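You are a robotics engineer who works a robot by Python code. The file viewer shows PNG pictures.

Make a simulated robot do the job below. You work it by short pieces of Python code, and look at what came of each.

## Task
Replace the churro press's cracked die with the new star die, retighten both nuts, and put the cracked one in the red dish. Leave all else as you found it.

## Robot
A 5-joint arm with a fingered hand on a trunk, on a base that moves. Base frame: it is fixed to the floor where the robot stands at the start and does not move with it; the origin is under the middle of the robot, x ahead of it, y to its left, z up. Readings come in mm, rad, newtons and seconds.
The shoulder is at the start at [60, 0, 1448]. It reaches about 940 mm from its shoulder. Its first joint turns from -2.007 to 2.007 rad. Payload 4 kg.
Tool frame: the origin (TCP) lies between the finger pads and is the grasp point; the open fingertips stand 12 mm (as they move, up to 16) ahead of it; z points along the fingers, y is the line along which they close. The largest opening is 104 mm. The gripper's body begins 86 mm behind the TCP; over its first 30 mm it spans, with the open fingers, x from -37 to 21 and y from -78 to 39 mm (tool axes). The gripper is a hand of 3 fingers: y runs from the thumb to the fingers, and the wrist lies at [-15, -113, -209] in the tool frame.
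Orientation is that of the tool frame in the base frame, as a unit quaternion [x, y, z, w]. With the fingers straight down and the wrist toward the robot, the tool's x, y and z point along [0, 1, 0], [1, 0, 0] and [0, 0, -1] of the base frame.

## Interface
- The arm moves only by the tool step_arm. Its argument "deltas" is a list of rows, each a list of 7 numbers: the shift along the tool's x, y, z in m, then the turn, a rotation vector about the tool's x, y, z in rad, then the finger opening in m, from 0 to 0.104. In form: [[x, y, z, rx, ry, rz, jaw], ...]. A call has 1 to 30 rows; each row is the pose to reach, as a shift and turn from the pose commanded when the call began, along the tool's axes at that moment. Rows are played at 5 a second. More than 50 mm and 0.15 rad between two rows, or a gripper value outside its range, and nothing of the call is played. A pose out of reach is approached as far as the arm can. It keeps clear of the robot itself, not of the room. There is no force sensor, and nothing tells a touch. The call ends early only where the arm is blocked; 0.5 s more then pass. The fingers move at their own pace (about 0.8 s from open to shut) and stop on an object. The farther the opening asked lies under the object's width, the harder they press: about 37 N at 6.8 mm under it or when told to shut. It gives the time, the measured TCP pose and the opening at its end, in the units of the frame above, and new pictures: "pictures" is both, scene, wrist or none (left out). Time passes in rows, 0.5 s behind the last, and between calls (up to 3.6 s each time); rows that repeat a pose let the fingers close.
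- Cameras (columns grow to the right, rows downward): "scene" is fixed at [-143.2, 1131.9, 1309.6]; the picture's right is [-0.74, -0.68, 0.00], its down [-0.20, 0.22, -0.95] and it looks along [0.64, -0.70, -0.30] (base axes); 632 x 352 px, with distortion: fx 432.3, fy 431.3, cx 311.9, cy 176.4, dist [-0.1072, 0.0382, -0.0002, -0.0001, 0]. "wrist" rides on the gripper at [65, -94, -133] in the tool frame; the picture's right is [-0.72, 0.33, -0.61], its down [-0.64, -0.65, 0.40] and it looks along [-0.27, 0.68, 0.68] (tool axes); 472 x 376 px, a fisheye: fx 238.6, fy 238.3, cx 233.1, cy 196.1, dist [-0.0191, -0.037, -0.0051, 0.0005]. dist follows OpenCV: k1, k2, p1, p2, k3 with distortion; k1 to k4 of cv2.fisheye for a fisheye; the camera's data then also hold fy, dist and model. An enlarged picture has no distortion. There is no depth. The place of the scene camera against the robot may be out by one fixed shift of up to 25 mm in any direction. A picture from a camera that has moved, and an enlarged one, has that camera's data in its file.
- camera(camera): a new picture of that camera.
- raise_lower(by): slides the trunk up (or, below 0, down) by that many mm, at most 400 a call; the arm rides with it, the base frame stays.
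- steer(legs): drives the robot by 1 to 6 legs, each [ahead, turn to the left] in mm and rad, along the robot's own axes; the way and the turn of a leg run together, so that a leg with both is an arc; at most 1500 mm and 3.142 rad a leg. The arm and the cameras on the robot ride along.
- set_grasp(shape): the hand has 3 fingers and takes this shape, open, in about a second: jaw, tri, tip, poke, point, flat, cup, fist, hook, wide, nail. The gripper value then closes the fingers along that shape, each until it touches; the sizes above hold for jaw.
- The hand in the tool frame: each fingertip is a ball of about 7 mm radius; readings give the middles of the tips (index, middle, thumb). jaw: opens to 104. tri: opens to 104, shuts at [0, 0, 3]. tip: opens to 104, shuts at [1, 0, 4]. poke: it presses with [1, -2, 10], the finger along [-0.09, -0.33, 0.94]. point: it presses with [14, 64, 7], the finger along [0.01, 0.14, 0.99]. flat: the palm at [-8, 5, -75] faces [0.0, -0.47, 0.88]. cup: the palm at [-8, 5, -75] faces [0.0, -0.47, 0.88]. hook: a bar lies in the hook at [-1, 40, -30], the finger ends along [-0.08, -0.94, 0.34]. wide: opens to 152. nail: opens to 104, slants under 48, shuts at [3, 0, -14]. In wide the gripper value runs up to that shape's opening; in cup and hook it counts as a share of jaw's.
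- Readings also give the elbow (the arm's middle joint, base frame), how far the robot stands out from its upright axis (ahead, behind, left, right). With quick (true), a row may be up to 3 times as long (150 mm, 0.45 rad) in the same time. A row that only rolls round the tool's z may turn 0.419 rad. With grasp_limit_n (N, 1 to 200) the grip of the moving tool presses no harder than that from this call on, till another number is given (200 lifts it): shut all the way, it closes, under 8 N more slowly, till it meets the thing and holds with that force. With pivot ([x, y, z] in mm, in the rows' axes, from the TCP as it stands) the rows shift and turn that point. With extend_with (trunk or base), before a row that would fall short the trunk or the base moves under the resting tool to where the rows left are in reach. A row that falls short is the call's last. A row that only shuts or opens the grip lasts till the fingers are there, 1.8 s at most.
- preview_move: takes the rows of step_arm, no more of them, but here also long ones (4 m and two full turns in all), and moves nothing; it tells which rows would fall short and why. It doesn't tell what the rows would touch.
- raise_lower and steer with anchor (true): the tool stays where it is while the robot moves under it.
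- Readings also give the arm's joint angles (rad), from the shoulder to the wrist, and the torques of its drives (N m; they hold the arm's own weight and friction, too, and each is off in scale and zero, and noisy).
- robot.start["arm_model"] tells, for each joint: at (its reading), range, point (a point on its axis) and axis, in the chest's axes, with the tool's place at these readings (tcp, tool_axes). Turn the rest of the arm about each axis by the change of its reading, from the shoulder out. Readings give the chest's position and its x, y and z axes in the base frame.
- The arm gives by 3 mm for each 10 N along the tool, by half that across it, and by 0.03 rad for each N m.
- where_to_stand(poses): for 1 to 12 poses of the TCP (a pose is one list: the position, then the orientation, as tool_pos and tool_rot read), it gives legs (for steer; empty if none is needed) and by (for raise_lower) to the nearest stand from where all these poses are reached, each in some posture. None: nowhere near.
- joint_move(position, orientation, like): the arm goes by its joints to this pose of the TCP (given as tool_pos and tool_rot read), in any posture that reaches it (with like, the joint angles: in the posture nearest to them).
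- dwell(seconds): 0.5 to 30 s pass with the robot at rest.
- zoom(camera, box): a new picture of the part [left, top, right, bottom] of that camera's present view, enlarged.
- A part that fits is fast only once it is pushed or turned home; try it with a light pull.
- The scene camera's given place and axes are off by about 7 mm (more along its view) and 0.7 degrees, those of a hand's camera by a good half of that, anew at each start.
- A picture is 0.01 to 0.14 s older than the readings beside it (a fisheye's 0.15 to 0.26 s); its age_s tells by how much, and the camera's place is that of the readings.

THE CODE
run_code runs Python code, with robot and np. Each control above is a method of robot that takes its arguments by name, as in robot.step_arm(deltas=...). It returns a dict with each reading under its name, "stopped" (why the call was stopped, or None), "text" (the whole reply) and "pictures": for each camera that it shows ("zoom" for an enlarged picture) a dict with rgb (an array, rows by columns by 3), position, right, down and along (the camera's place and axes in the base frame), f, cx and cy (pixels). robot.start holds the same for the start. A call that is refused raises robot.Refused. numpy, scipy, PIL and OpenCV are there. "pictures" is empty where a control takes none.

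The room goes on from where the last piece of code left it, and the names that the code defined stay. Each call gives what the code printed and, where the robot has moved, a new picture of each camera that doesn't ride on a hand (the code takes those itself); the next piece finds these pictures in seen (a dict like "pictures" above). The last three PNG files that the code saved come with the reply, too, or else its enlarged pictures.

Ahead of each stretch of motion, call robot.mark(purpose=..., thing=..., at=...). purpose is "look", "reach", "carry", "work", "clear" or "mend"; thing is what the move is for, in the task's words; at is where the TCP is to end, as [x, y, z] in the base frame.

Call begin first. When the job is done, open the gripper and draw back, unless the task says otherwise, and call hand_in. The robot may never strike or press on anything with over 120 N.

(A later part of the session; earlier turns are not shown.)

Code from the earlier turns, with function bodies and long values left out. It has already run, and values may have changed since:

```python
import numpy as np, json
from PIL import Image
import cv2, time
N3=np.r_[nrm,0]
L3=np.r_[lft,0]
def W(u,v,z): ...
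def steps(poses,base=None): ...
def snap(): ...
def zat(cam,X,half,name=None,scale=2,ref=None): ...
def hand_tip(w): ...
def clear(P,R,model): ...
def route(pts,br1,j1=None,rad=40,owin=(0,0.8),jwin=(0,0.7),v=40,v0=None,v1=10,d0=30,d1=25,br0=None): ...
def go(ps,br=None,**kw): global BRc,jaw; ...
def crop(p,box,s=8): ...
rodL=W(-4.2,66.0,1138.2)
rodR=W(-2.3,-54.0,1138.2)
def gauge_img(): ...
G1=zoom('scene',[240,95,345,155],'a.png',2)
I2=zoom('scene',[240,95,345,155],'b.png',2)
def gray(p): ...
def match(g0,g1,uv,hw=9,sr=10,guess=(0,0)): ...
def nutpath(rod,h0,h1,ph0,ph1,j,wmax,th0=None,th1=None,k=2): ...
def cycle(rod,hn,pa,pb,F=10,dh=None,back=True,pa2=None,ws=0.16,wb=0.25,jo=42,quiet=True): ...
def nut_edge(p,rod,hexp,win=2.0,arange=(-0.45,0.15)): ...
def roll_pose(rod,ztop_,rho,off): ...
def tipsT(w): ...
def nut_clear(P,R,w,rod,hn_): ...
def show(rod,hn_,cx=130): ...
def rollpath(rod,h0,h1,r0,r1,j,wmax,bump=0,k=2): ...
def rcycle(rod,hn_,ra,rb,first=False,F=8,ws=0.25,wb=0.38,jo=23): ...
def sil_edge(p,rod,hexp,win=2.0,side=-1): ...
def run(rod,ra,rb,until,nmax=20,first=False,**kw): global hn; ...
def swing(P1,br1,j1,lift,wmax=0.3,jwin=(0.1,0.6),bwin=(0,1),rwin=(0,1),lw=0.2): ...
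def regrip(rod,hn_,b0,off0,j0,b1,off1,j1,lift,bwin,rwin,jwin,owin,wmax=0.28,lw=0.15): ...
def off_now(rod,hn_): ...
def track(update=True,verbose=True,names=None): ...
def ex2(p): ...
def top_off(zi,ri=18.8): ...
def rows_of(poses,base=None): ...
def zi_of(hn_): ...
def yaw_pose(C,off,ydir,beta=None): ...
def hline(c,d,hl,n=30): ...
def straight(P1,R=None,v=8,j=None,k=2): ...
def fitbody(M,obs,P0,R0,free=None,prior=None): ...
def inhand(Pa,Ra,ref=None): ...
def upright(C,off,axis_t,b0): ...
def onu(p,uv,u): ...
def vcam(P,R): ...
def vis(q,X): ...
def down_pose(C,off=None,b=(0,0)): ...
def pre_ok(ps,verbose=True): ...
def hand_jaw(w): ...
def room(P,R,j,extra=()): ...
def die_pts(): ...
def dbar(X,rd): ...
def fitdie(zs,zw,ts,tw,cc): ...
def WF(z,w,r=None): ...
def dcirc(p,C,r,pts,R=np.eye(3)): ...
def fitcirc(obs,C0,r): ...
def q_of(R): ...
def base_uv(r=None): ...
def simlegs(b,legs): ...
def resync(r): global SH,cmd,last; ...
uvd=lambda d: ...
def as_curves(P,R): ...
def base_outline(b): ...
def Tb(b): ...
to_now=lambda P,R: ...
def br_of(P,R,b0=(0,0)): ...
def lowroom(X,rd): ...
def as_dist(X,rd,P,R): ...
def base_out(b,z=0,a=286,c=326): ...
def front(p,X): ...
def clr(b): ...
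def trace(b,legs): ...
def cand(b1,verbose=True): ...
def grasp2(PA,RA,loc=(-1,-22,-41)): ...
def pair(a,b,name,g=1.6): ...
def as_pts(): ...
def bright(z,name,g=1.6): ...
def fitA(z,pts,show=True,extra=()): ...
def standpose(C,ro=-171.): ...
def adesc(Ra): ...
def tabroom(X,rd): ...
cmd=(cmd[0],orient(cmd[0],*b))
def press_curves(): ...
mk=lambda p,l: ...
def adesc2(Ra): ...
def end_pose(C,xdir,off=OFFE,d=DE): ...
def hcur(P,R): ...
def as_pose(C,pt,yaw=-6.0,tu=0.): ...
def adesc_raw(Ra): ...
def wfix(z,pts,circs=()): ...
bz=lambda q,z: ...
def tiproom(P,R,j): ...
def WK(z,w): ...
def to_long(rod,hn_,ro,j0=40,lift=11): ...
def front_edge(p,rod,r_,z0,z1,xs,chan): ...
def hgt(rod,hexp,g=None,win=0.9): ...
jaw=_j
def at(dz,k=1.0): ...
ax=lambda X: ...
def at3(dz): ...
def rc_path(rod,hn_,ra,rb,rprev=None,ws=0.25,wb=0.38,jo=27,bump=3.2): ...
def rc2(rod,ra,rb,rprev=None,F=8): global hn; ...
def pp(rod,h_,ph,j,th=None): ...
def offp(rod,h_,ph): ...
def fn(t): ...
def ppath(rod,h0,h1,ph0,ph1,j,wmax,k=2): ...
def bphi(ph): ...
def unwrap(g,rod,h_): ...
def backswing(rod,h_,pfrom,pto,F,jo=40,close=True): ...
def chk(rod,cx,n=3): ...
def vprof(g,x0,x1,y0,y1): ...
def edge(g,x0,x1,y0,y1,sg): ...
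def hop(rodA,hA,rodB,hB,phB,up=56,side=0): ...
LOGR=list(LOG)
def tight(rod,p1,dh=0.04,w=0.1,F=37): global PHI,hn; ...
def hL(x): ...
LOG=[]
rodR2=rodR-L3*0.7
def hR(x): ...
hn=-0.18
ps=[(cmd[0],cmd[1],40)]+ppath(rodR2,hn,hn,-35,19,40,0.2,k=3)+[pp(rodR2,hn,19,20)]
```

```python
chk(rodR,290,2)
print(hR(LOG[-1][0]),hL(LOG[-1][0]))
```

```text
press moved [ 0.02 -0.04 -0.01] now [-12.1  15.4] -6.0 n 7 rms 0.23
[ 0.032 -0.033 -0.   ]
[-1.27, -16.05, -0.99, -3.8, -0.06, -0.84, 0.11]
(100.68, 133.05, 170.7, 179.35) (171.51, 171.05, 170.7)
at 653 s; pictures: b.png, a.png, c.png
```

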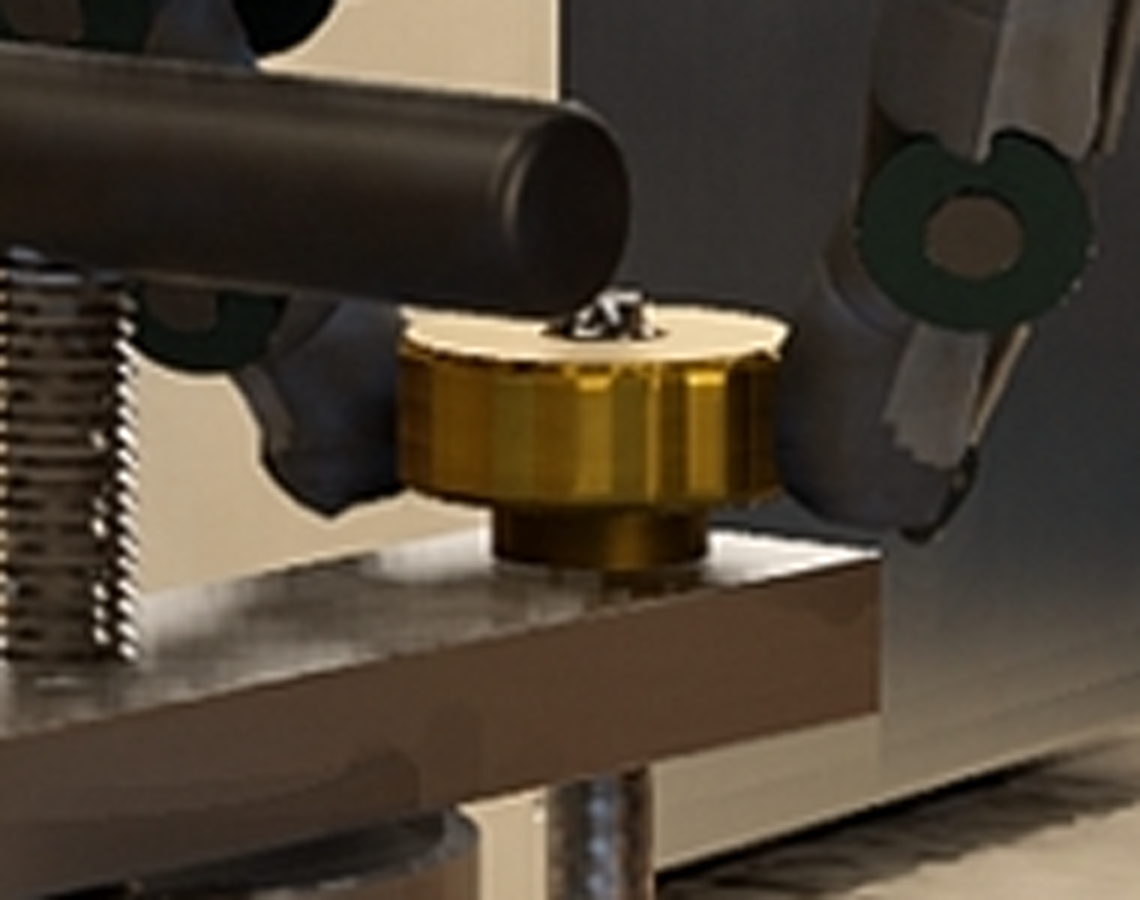

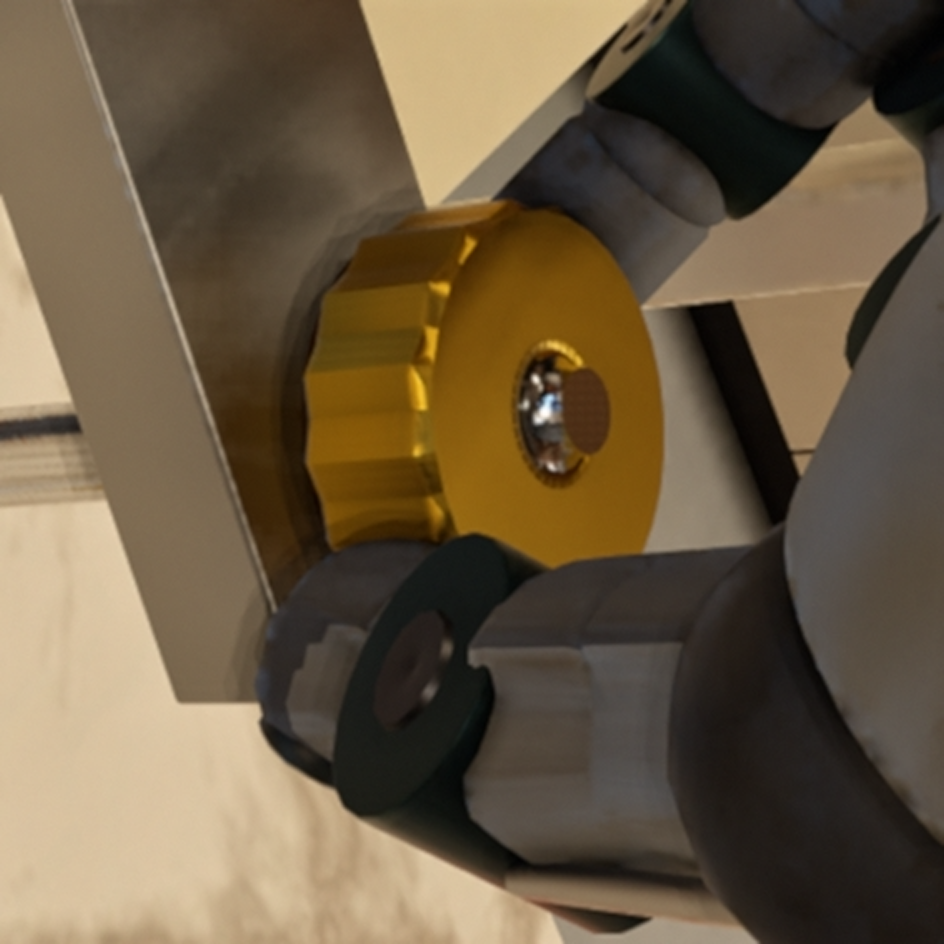

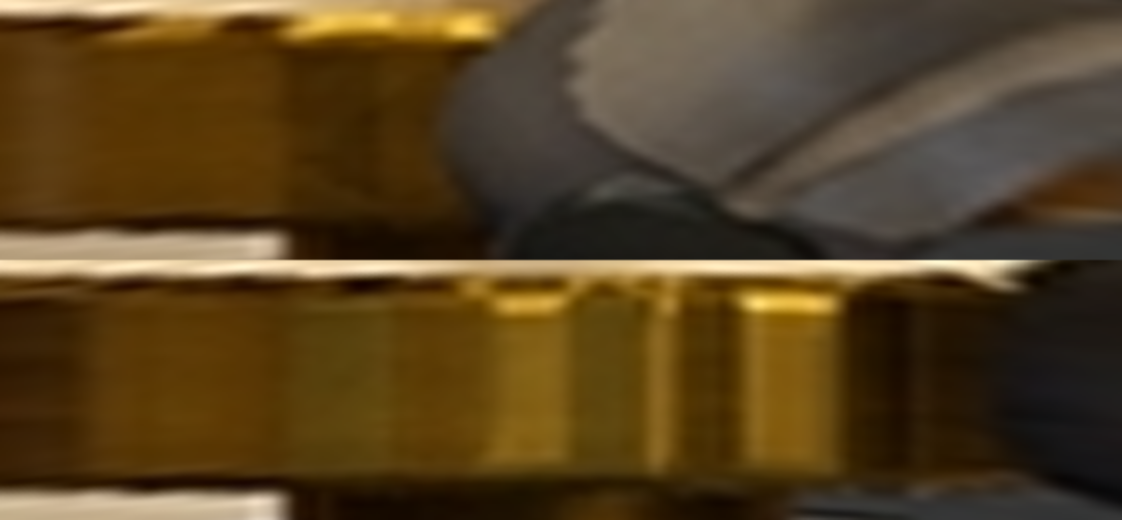

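```python
r=tight(rodR2,-18,dh=0.1,w=0.09,F=37)
```

```text
t 655.9 uvz [ -15.6  -43.8 1133.1] err uvz [2.  2.9 0.2] [-0.002  0.002  0.007] w 21.9 tq [  0.76 -15.94  -3.23  -0.46   0.05] tips [[0.5, 18.7, 4.0], [-9.0, -1.7, -59.1], [0.5, -18.7, 3.4]]
at 656 s; pictures: scene
```

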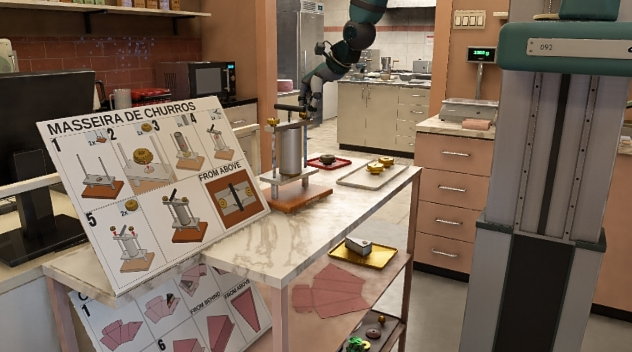

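```python
chk(rodR,290,2)
print(hR(LOG[-1][0]),hL(LOG[-1][0]))
```

```text
press moved [ 0.01 -0.04 -0.03] now [-12.1  15.4] -6.02 n 7 rms 0.23
[ 0.021 -0.036 -0.   ]
[0.76, -15.94, -0.84, -3.23, -0.05, -0.46, 0.05]
(98.96, 133.38, 171.08, 179.35) (171.52, 171.04, 171.08)
at 656 s; pictures: b.png, a.png, c.png
```

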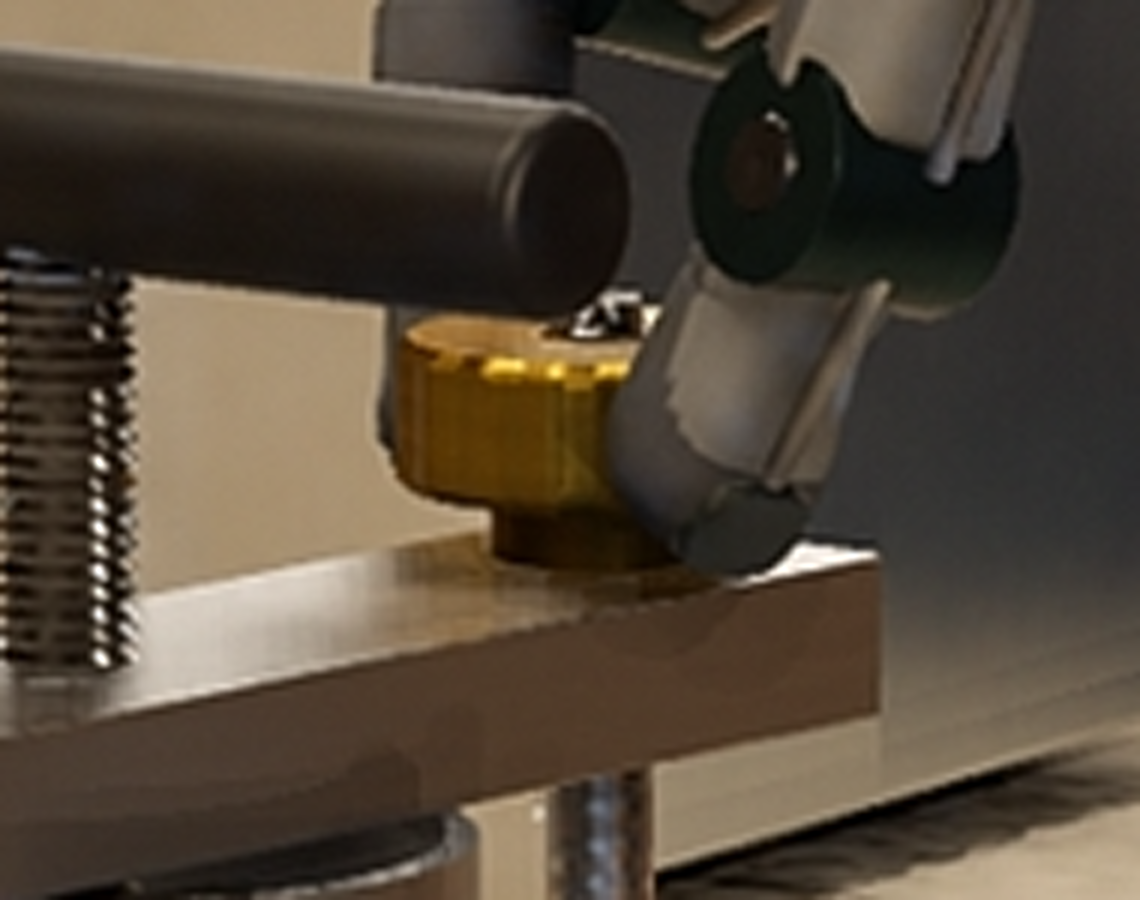

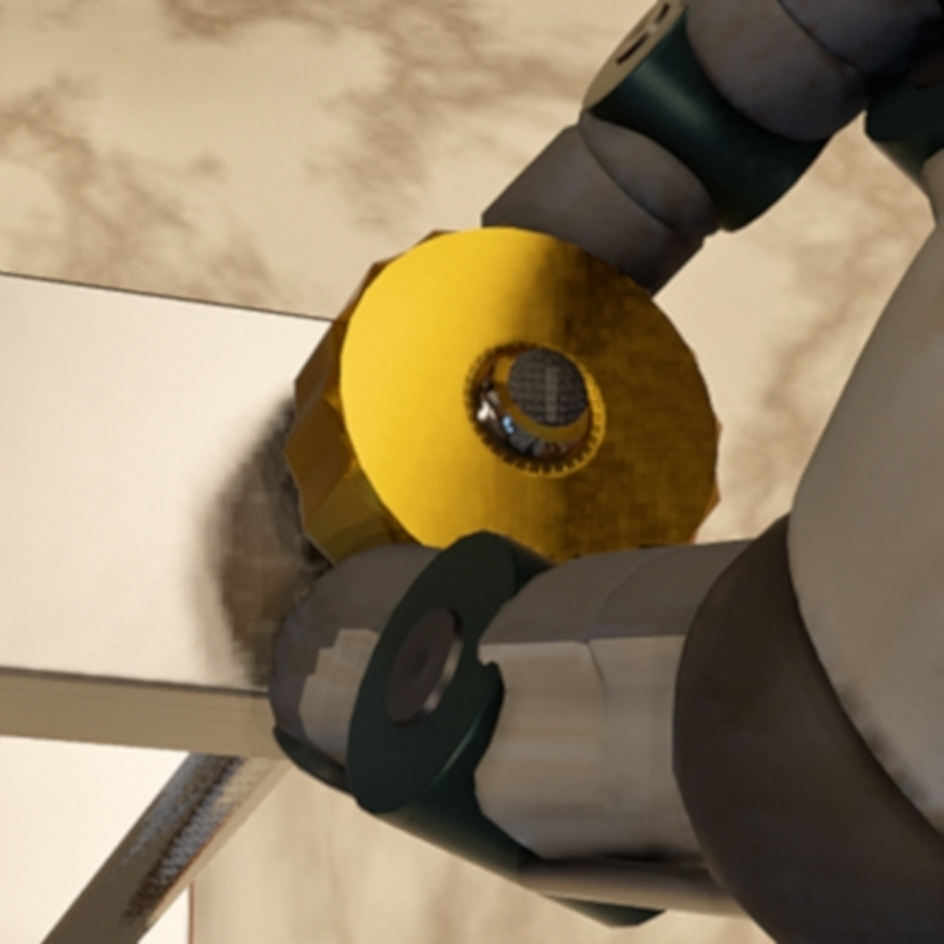

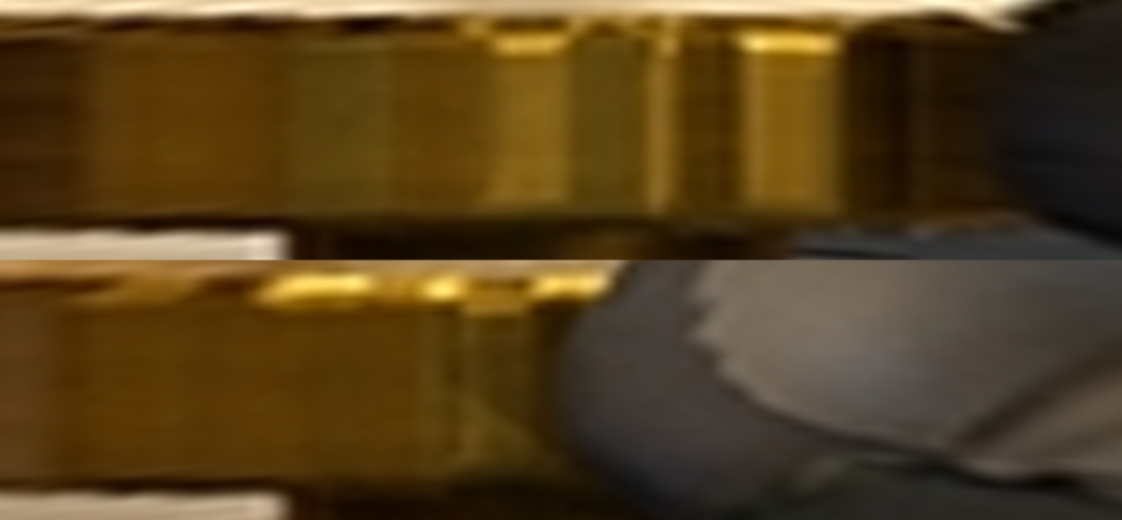

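```python
P0=cmd[0].copy();Pend=W(-190,-20,1240)
j0=jaw;jaw=40
ps=route([P0+[0,0,75],Pend],(0,0),90,rad=50,owin=(0.2,0.9),jwin=(0.45,0.95),v=38,v0=10,v1=14,d0=8,d1=10)
jaw=j0
cl=np.array([np.r_[nut_clear(P,R,j,rodR,0),nut_clear(P,R,j,rodL,0),clear(P,R,hand_tip(j))] for P,R,j in ps]);print(len(ps),cl.min(0),steps(ps,cmd).max(0))
if cl.min()>2.5 and cl[:,3].min()>8 and pre_ok(ps):
    robot.mark(purpose='clear',thing='churro press',at=Pend.round(1).tolist())
    r=go([(cmd[0],cmd[1],40)]+ps,(0,0))
else: print(cl)
```

```text
11 [  3.4  89.7  10.1  33.1  42.5 187. ] [35.272  0.128]
t 659.4 uvz [-188.1  -18.6 1239.7] err uvz [ 1.9  1.4 -0.3] [ 0.002 -0.001  0.002] w 92.4 tq [ 0.91 -9.06 -3.99 -0.8   0.04] tips [[0.9, 51.8, 4.2], [-10.1, -4.0, -47.6], [-1.5, -52.9, 3.4]]
at 659 s; pictures: scene
```

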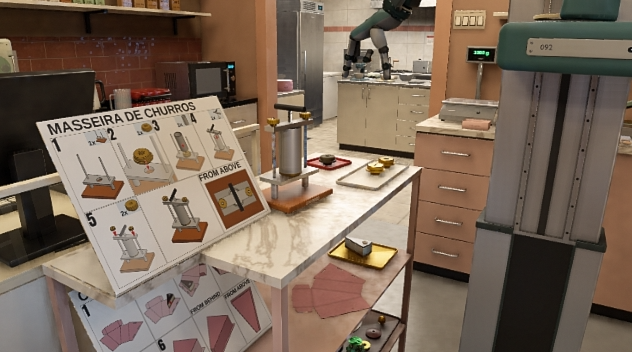

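```python
print(track(update=False))
w=snap()
z1=zat('scene',W(-15,-60,1030),125,'a.png')
z2_=zat('wrist',W(-12,-20,1040),130,'b.png',ref=w)
g=gauge_img();print(hR(g),hL(g))
z3_=zat('scene',W(-12,15,975),45,'c.png')
```

```text
press moved [ 0.08 -0.16 -0.02] now [-12.1  15.3] -6.01 n 7 rms 0.16
[ 0.108 -0.137 -0.   ]
(100.39, 132.78, 170.4, 178.84) (170.9, 170.58, 170.4)
at 659 s; pictures: a.png, b.png, c.png
```

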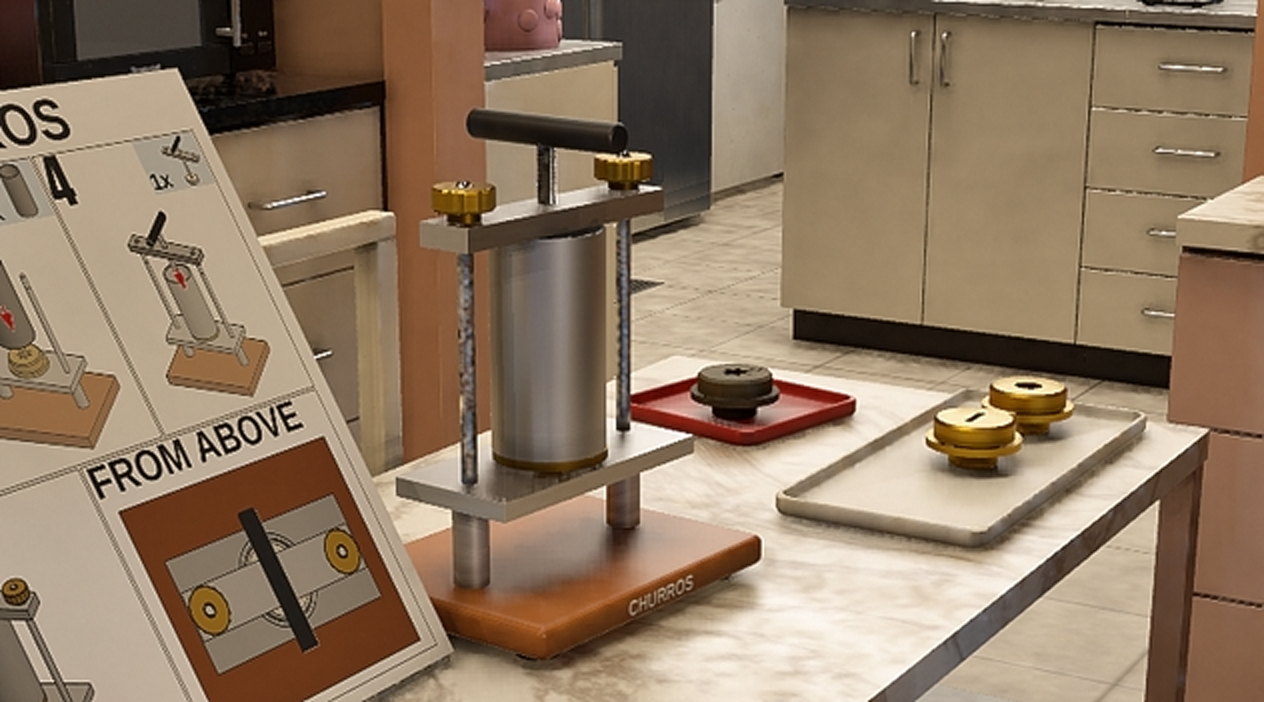

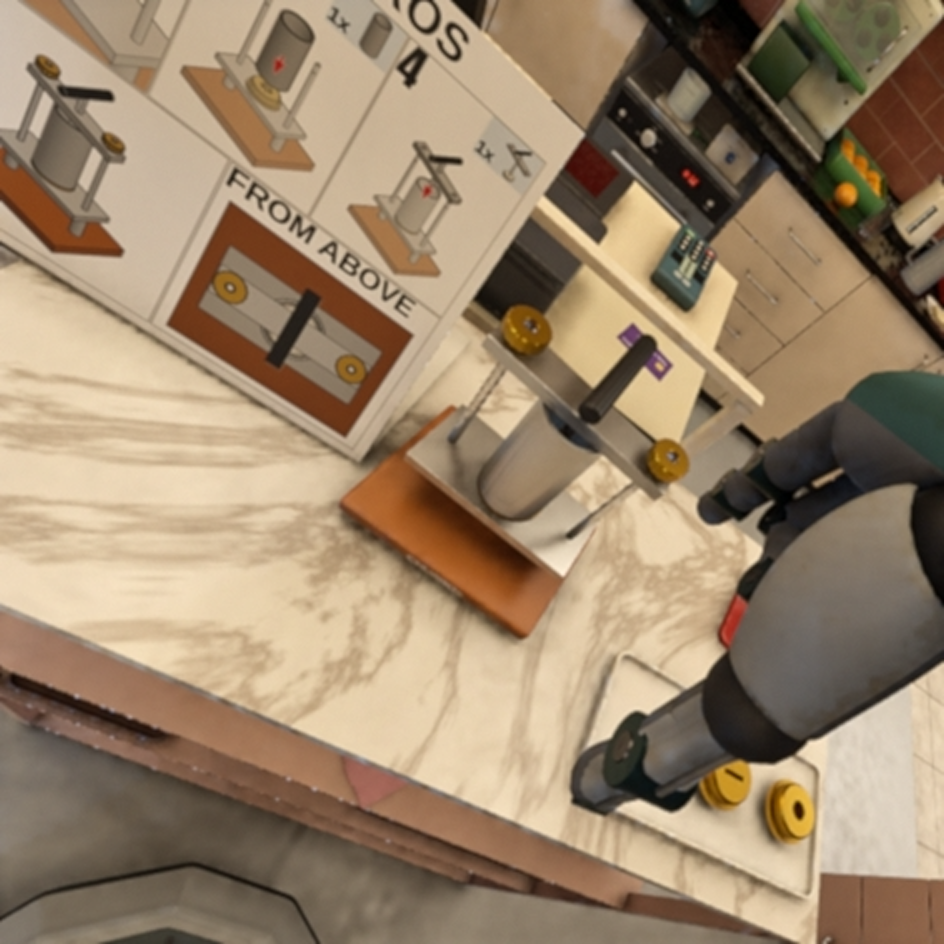

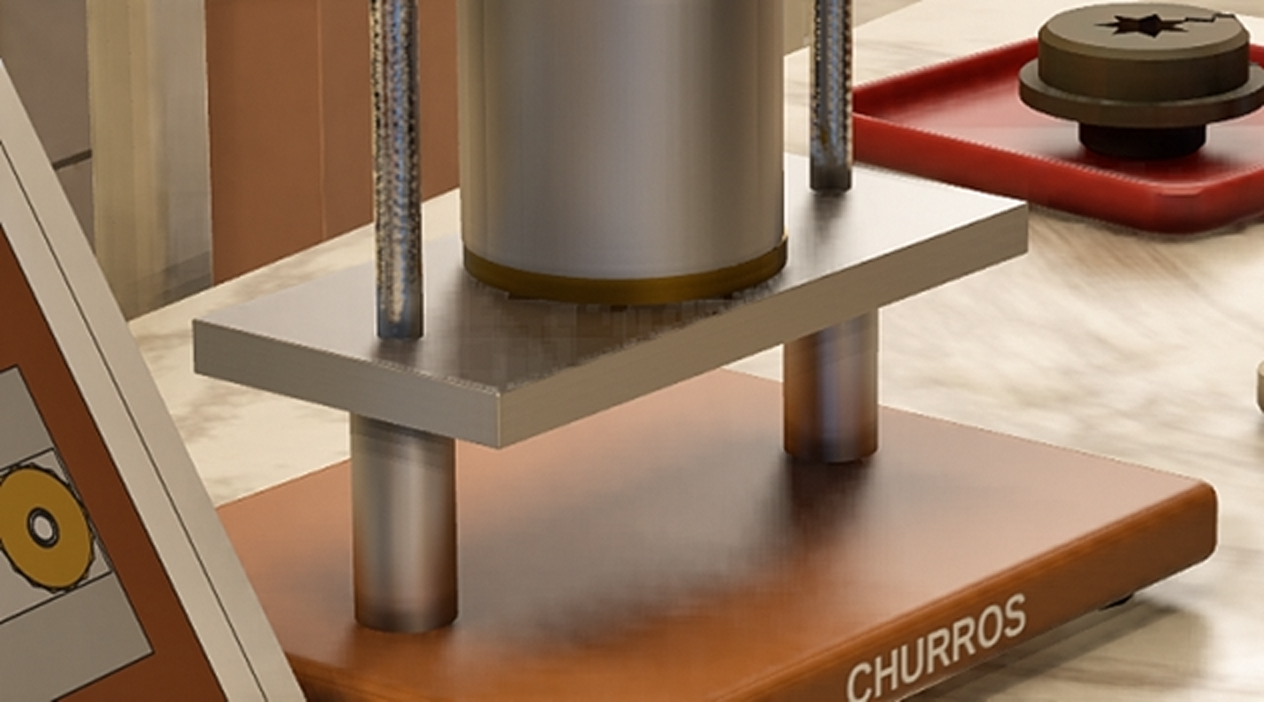

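```python
g0=LOG[-1][0];g1=gauge_img()
for nm,x in [('before',g0),('after',g),('after2',g1),('G1',G1),('I2',I2)]:
    print(nm,'chair top',edge(x,60,80,168,182,1),'counter',edge(x,20,60,50,70,1),'rodL top',edge(x,201,209,128,136,-1),'rodL bottom-of-bar',edge(x,165,195,208,218,-1),hR(x),hL(x), np.round(x['cx'],2),np.round(x['cy'],2))
a=cv2.absdiff(g0['rgb'],g1['rgb'])
Image.fromarray(np.vstack([crop(g0,(130,40,470,230),3),crop(g1,(130,40,470,230),3)])).save('a.png')
Image.fromarray(cv2.resize(np.vstack([unwrap(x,rodL,0.3) for x in (g0,g1)]+[unwrap(x,rodR,0.3) for x in (g0,g1)]),None,fx=2,fy=2)).save('c.png')
```

```text
before chair top 174.88 counter 56.78 rodL top 133.12 rodL bottom-of-bar 213.16 (98.96, 133.38, 171.08, 179.35) (171.52, 171.04, 171.08) 429.1 475.3
after chair top 173.12 counter 56.88 rodL top 132.25 rodL bottom-of-bar 212.57 (100.39, 132.78, 170.4, 178.84) (170.9, 170.58, 170.4) 429.1 475.3
after2 chair top 174.91 counter 56.96 rodL top 132.2 rodL bottom-of-bar 212.5 (100.39, 132.78, 170.39, 178.84) (170.9, 170.58, 170.39) 429.1 475.3
G1 chair top 174.95 counter 57.39 rodL top 132.25 rodL bottom-of-bar 212.9 (100.13, 134.76, 170.15, 178.01) (173.69, 170.68, 170.15) 429.1 475.3
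I2 chair top 174.89 counter 57.39 rodL top 131.9 rodL bottom-of-bar 212.26 (100.13, 132.52, 170.15, 179.0) (169.11, 170.58, 170.15) 429.1 475.3
at 659 s; pictures: a.png, c.png
```

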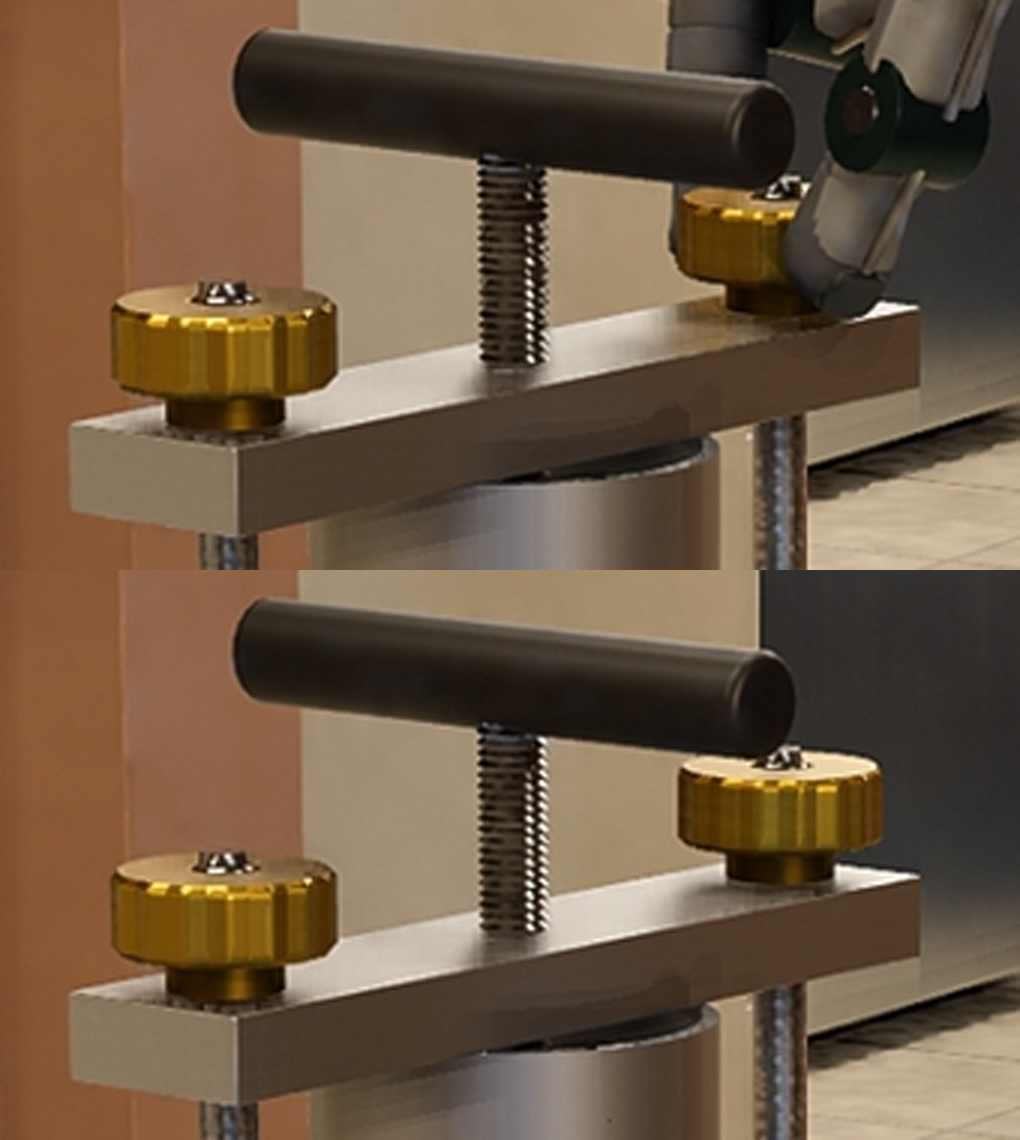

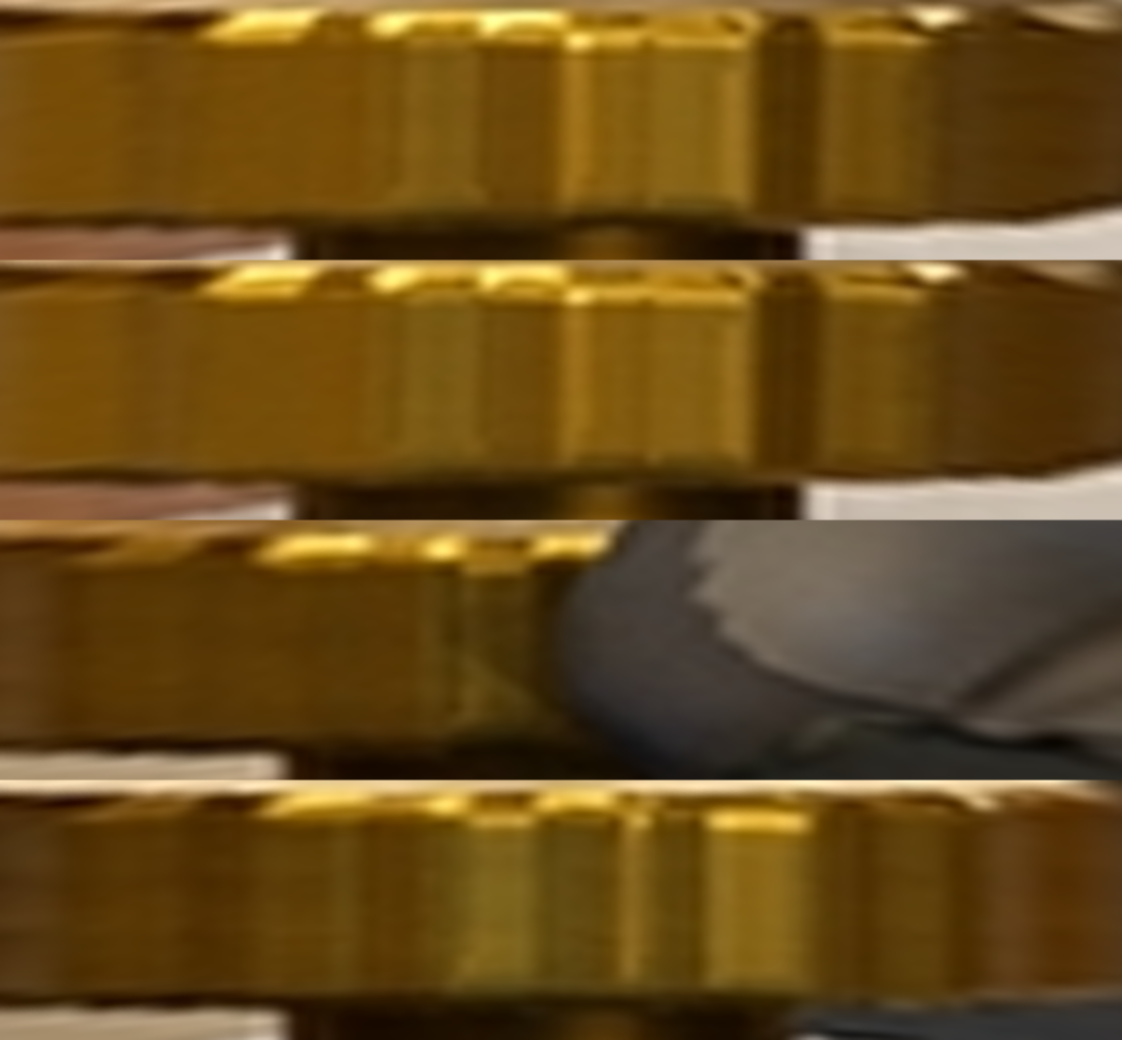

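```python
def stack(x): return dict(rim=edge(x,310,330,196,206,1),rim2=edge(x,335,350,193,203,1),barF=edge(x,225,245,206,218,1),barTop=edge(x,330,345,144,156,1),handle=edge(x,230,260,48,58,-1),handleB=edge(x,230,260,80,92,1))
def vedge(x,y0,y1,x0,x1,sg):
    y={'rgb':x['rgb'].transpose(1,0,2)};return edge(y,y0,y1,x0,x1,sg)
for nm,x in [('loose0',LOGR[0][0]),('loose2',LOGR[2][0]),('loose4',LOGR[4][0]),('Rfirst',LOGR[8][0]),('Ltight',LOG[0][0]),('R+42',LOG[3][0]),('before',g0),('after',g1),('I2',I2)]:
    print(nm,stack(x),'barrel R',vedge(x,230,300,364,376,1),'bar Lend',vedge(x,185,205,148,160,1),'bar Rend',vedge(x,148,165,431,443,-1))
```

```text
loose0 {'rim': 199.43, 'rim2': 196.19, 'barF': 213.05, 'barTop': 152.69, 'handle': 52.1, 'handleB': 86.33} barrel R 369.61 bar Lend 152.95 bar Rend 434.39
loose2 {'rim': 199.44, 'rim2': 196.3, 'barF': 213.11, 'barTop': 153.21, 'handle': 52.1, 'handleB': 86.27} barrel R 369.61 bar Lend 152.91 bar Rend 434.39
loose4 {'rim': 199.43, 'rim2': 196.41, 'barF': 213.11, 'barTop': 144.36, 'handle': 53.07, 'handleB': 86.42} barrel R 369.62 bar Lend 152.94 bar Rend 434.41
Rfirst {'rim': 199.31, 'rim2': 195.83, 'barF': 212.84, 'barTop': 144.33, 'handle': 52.1, 'handleB': 85.97} barrel R 369.04 bar Lend 153.18 bar Rend 436.79
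Ltight {'rim': 199.93, 'rim2': 196.53, 'barF': 213.79, 'barTop': 152.82, 'handle': 53.36, 'handleB': 86.65} barrel R 369.41 bar Lend 152.66 bar Rend 434.34
R+42 {'rim': 199.78, 'rim2': 196.69, 'barF': 213.94, 'barTop': 152.95, 'handle': 52.64, 'handleB': 86.68} barrel R 369.58 bar Lend 152.7 bar Rend 434.41
before {'rim': 199.63, 'rim2': 196.77, 'barF': 213.66, 'barTop': 144.88, 'handle': 53.58, 'handleB': 86.85} barrel R 369.49 bar Lend 152.7 bar Rend 437.9
after {'rim': 199.14, 'rim2': 196.5, 'barF': 213.29, 'barTop': 144.47, 'handle': 53.06, 'handleB': 86.12} barrel R 369.49 bar Lend 152.7 bar Rend 437.88
I2 {'rim': 199.23, 'rim2': 196.05, 'barF': 212.16, 'barTop': 144.29, 'handle': 56.28, 'handleB': 90.76} barrel R 372.78 bar Lend 154.34 bar Rend 436.19
at 659 s; pictures: none, as the robot has not moved
```

```python
hn=0.0
P1,R1,_=pp(rodR2+N3*0.0+L3*0.5,hn,10,40);rodR3=rodR2+L3*0.5
ps=route([P1+[0,0,75],P1],bphi(10),40,rad=50,owin=(0.1,0.7),jwin=(0.05,0.55),v=38,v1=7,d1=10)
cl=np.array([np.r_[nut_clear(P,R,j,rodR,0),nut_clear(P,R,j,rodL,0),clear(P,R,hand_tip(j))] for P,R,j in ps]);print(len(ps),cl.min(0),steps(ps,cmd).max(0))
if cl.min()>2.5 and cl[:,3].min()>8 and pre_ok(ps):
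    robot.mark(purpose='reach',thing='right nut',at=P1.round(1).tolist())
    r=go(ps+[pp(rodR3,hn,10,20)],bphi(10),grasp_limit_n=15);PHI=10
else: print(cl)
```

```text
11 [  3.8  87.3   7.4  24.8  41.1 158.1] [35.088  0.105]
t 663.3 uvz [ -15.5  -42.3 1133.6] err uvz [1.4 1.3 0.2] [0.001 0.002 0.002] w 27.1 tq [  0.03 -17.33  -4.54  -1.03   0.08] tips [[1.6, 17.1, 2.9], [-9.2, -3.9, -51.9], [0.2, -19.3, 2.2]]
at 663 s; pictures: scene
```

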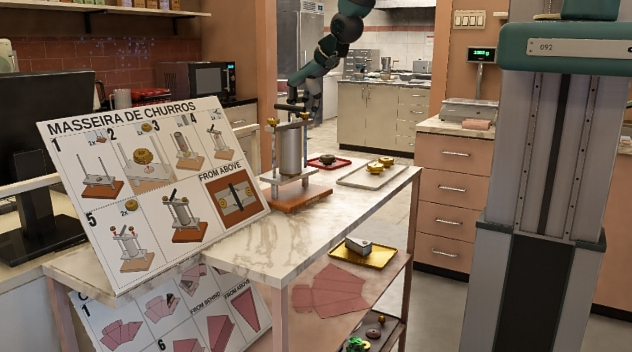

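```python
chk(rodR,290,2)
print(hR(LOG[-1][0]),hL(LOG[-1][0]))
```

```text
press moved [ 0.01 -0.04 -0.02] now [-12.1  15.4] -6.0 n 7 rms 0.2
[ 0.015 -0.036 -0.   ]
[0.03, -17.33, -0.79, -4.54, 0.0, -1.03, 0.08]
(100.86, 133.25, 170.92, 179.22) (171.55, 171.01, 170.92)
at 663 s; pictures: b.png, a.png, c.png
```

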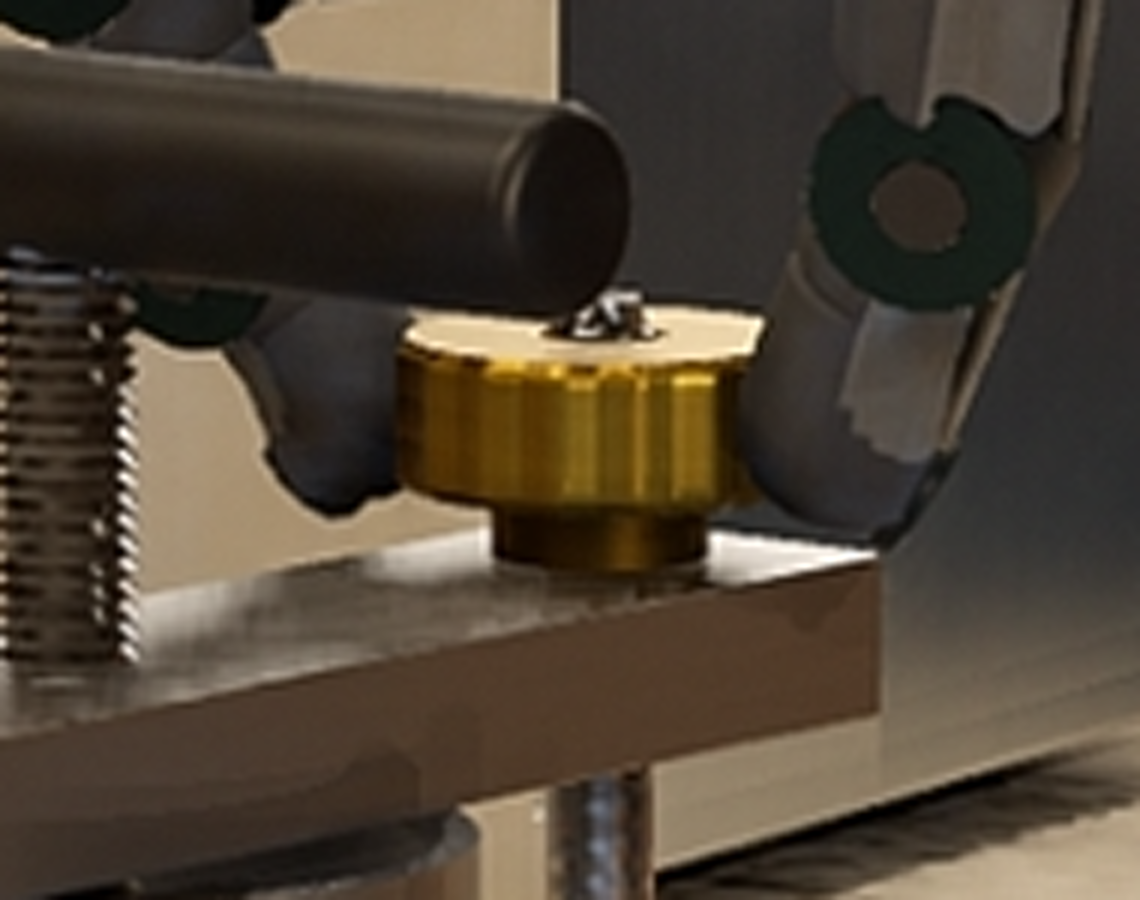

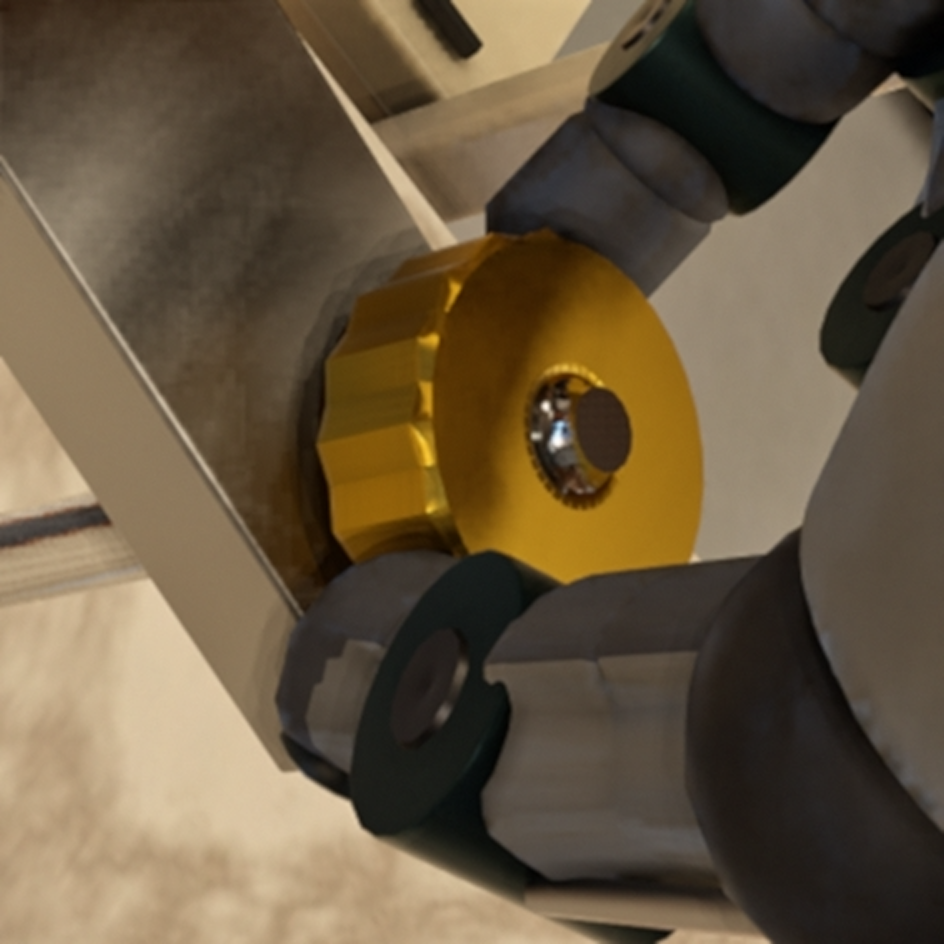

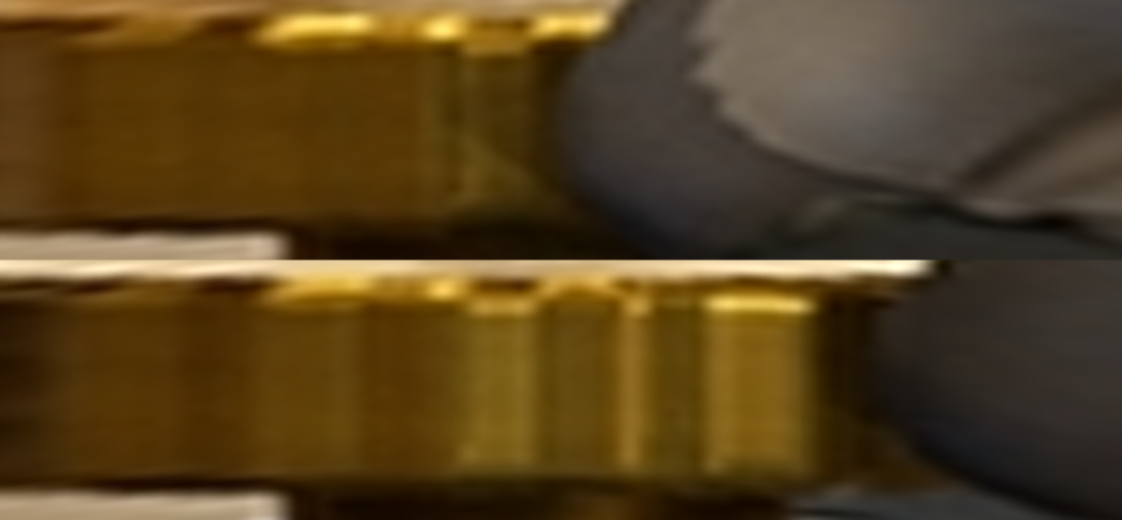

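```python
robot.mark(purpose='work',thing='right nut',at=pp(rodR3,2,-2,0)[0].round(1).tolist())
r=go(ppath(rodR3,0,2.0,10,-2,20,0.1,k=1),bphi(-2),grasp_limit_n=15);PHI=-2
```

```text
t 664.6 uvz [ -16.7  -41.7 1132.8] err uvz [ 0.1  3.1 -2.6] [0.001 0.005 0.004] w 25.5 tq [  3.57 -19.2   -6.04  -1.77   0.  ] tips [[2.7, 16.7, 3.0], [-9.4, -2.5, -57.9], [-0.4, -18.3, 2.7]]
at 665 s; pictures: scene
```

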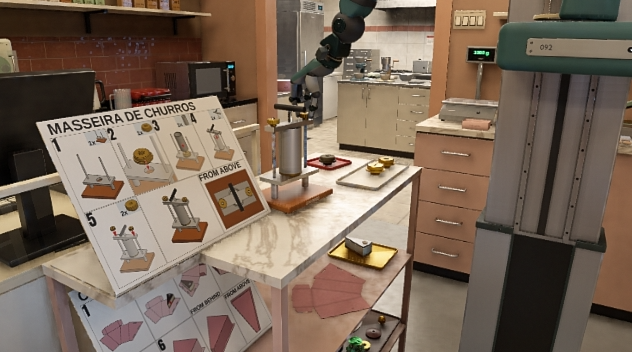

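```python
chk(rodR,290,2)
print(hR(LOG[-1][0]),hL(LOG[-1][0]))
```

```text
press moved [ 0.01 -0.05 -0.03] now [-12.1  15.4] -6.02 n 7 rms 0.18
[ 0.018 -0.048 -0.001]
[3.57, -19.2, -0.9, -6.04, -0.02, -1.77, 0.0]
(100.68, 133.3, 170.92, 179.21) (171.52, 171.0, 170.92)
at 665 s; pictures: b.png, a.png, c.png
```

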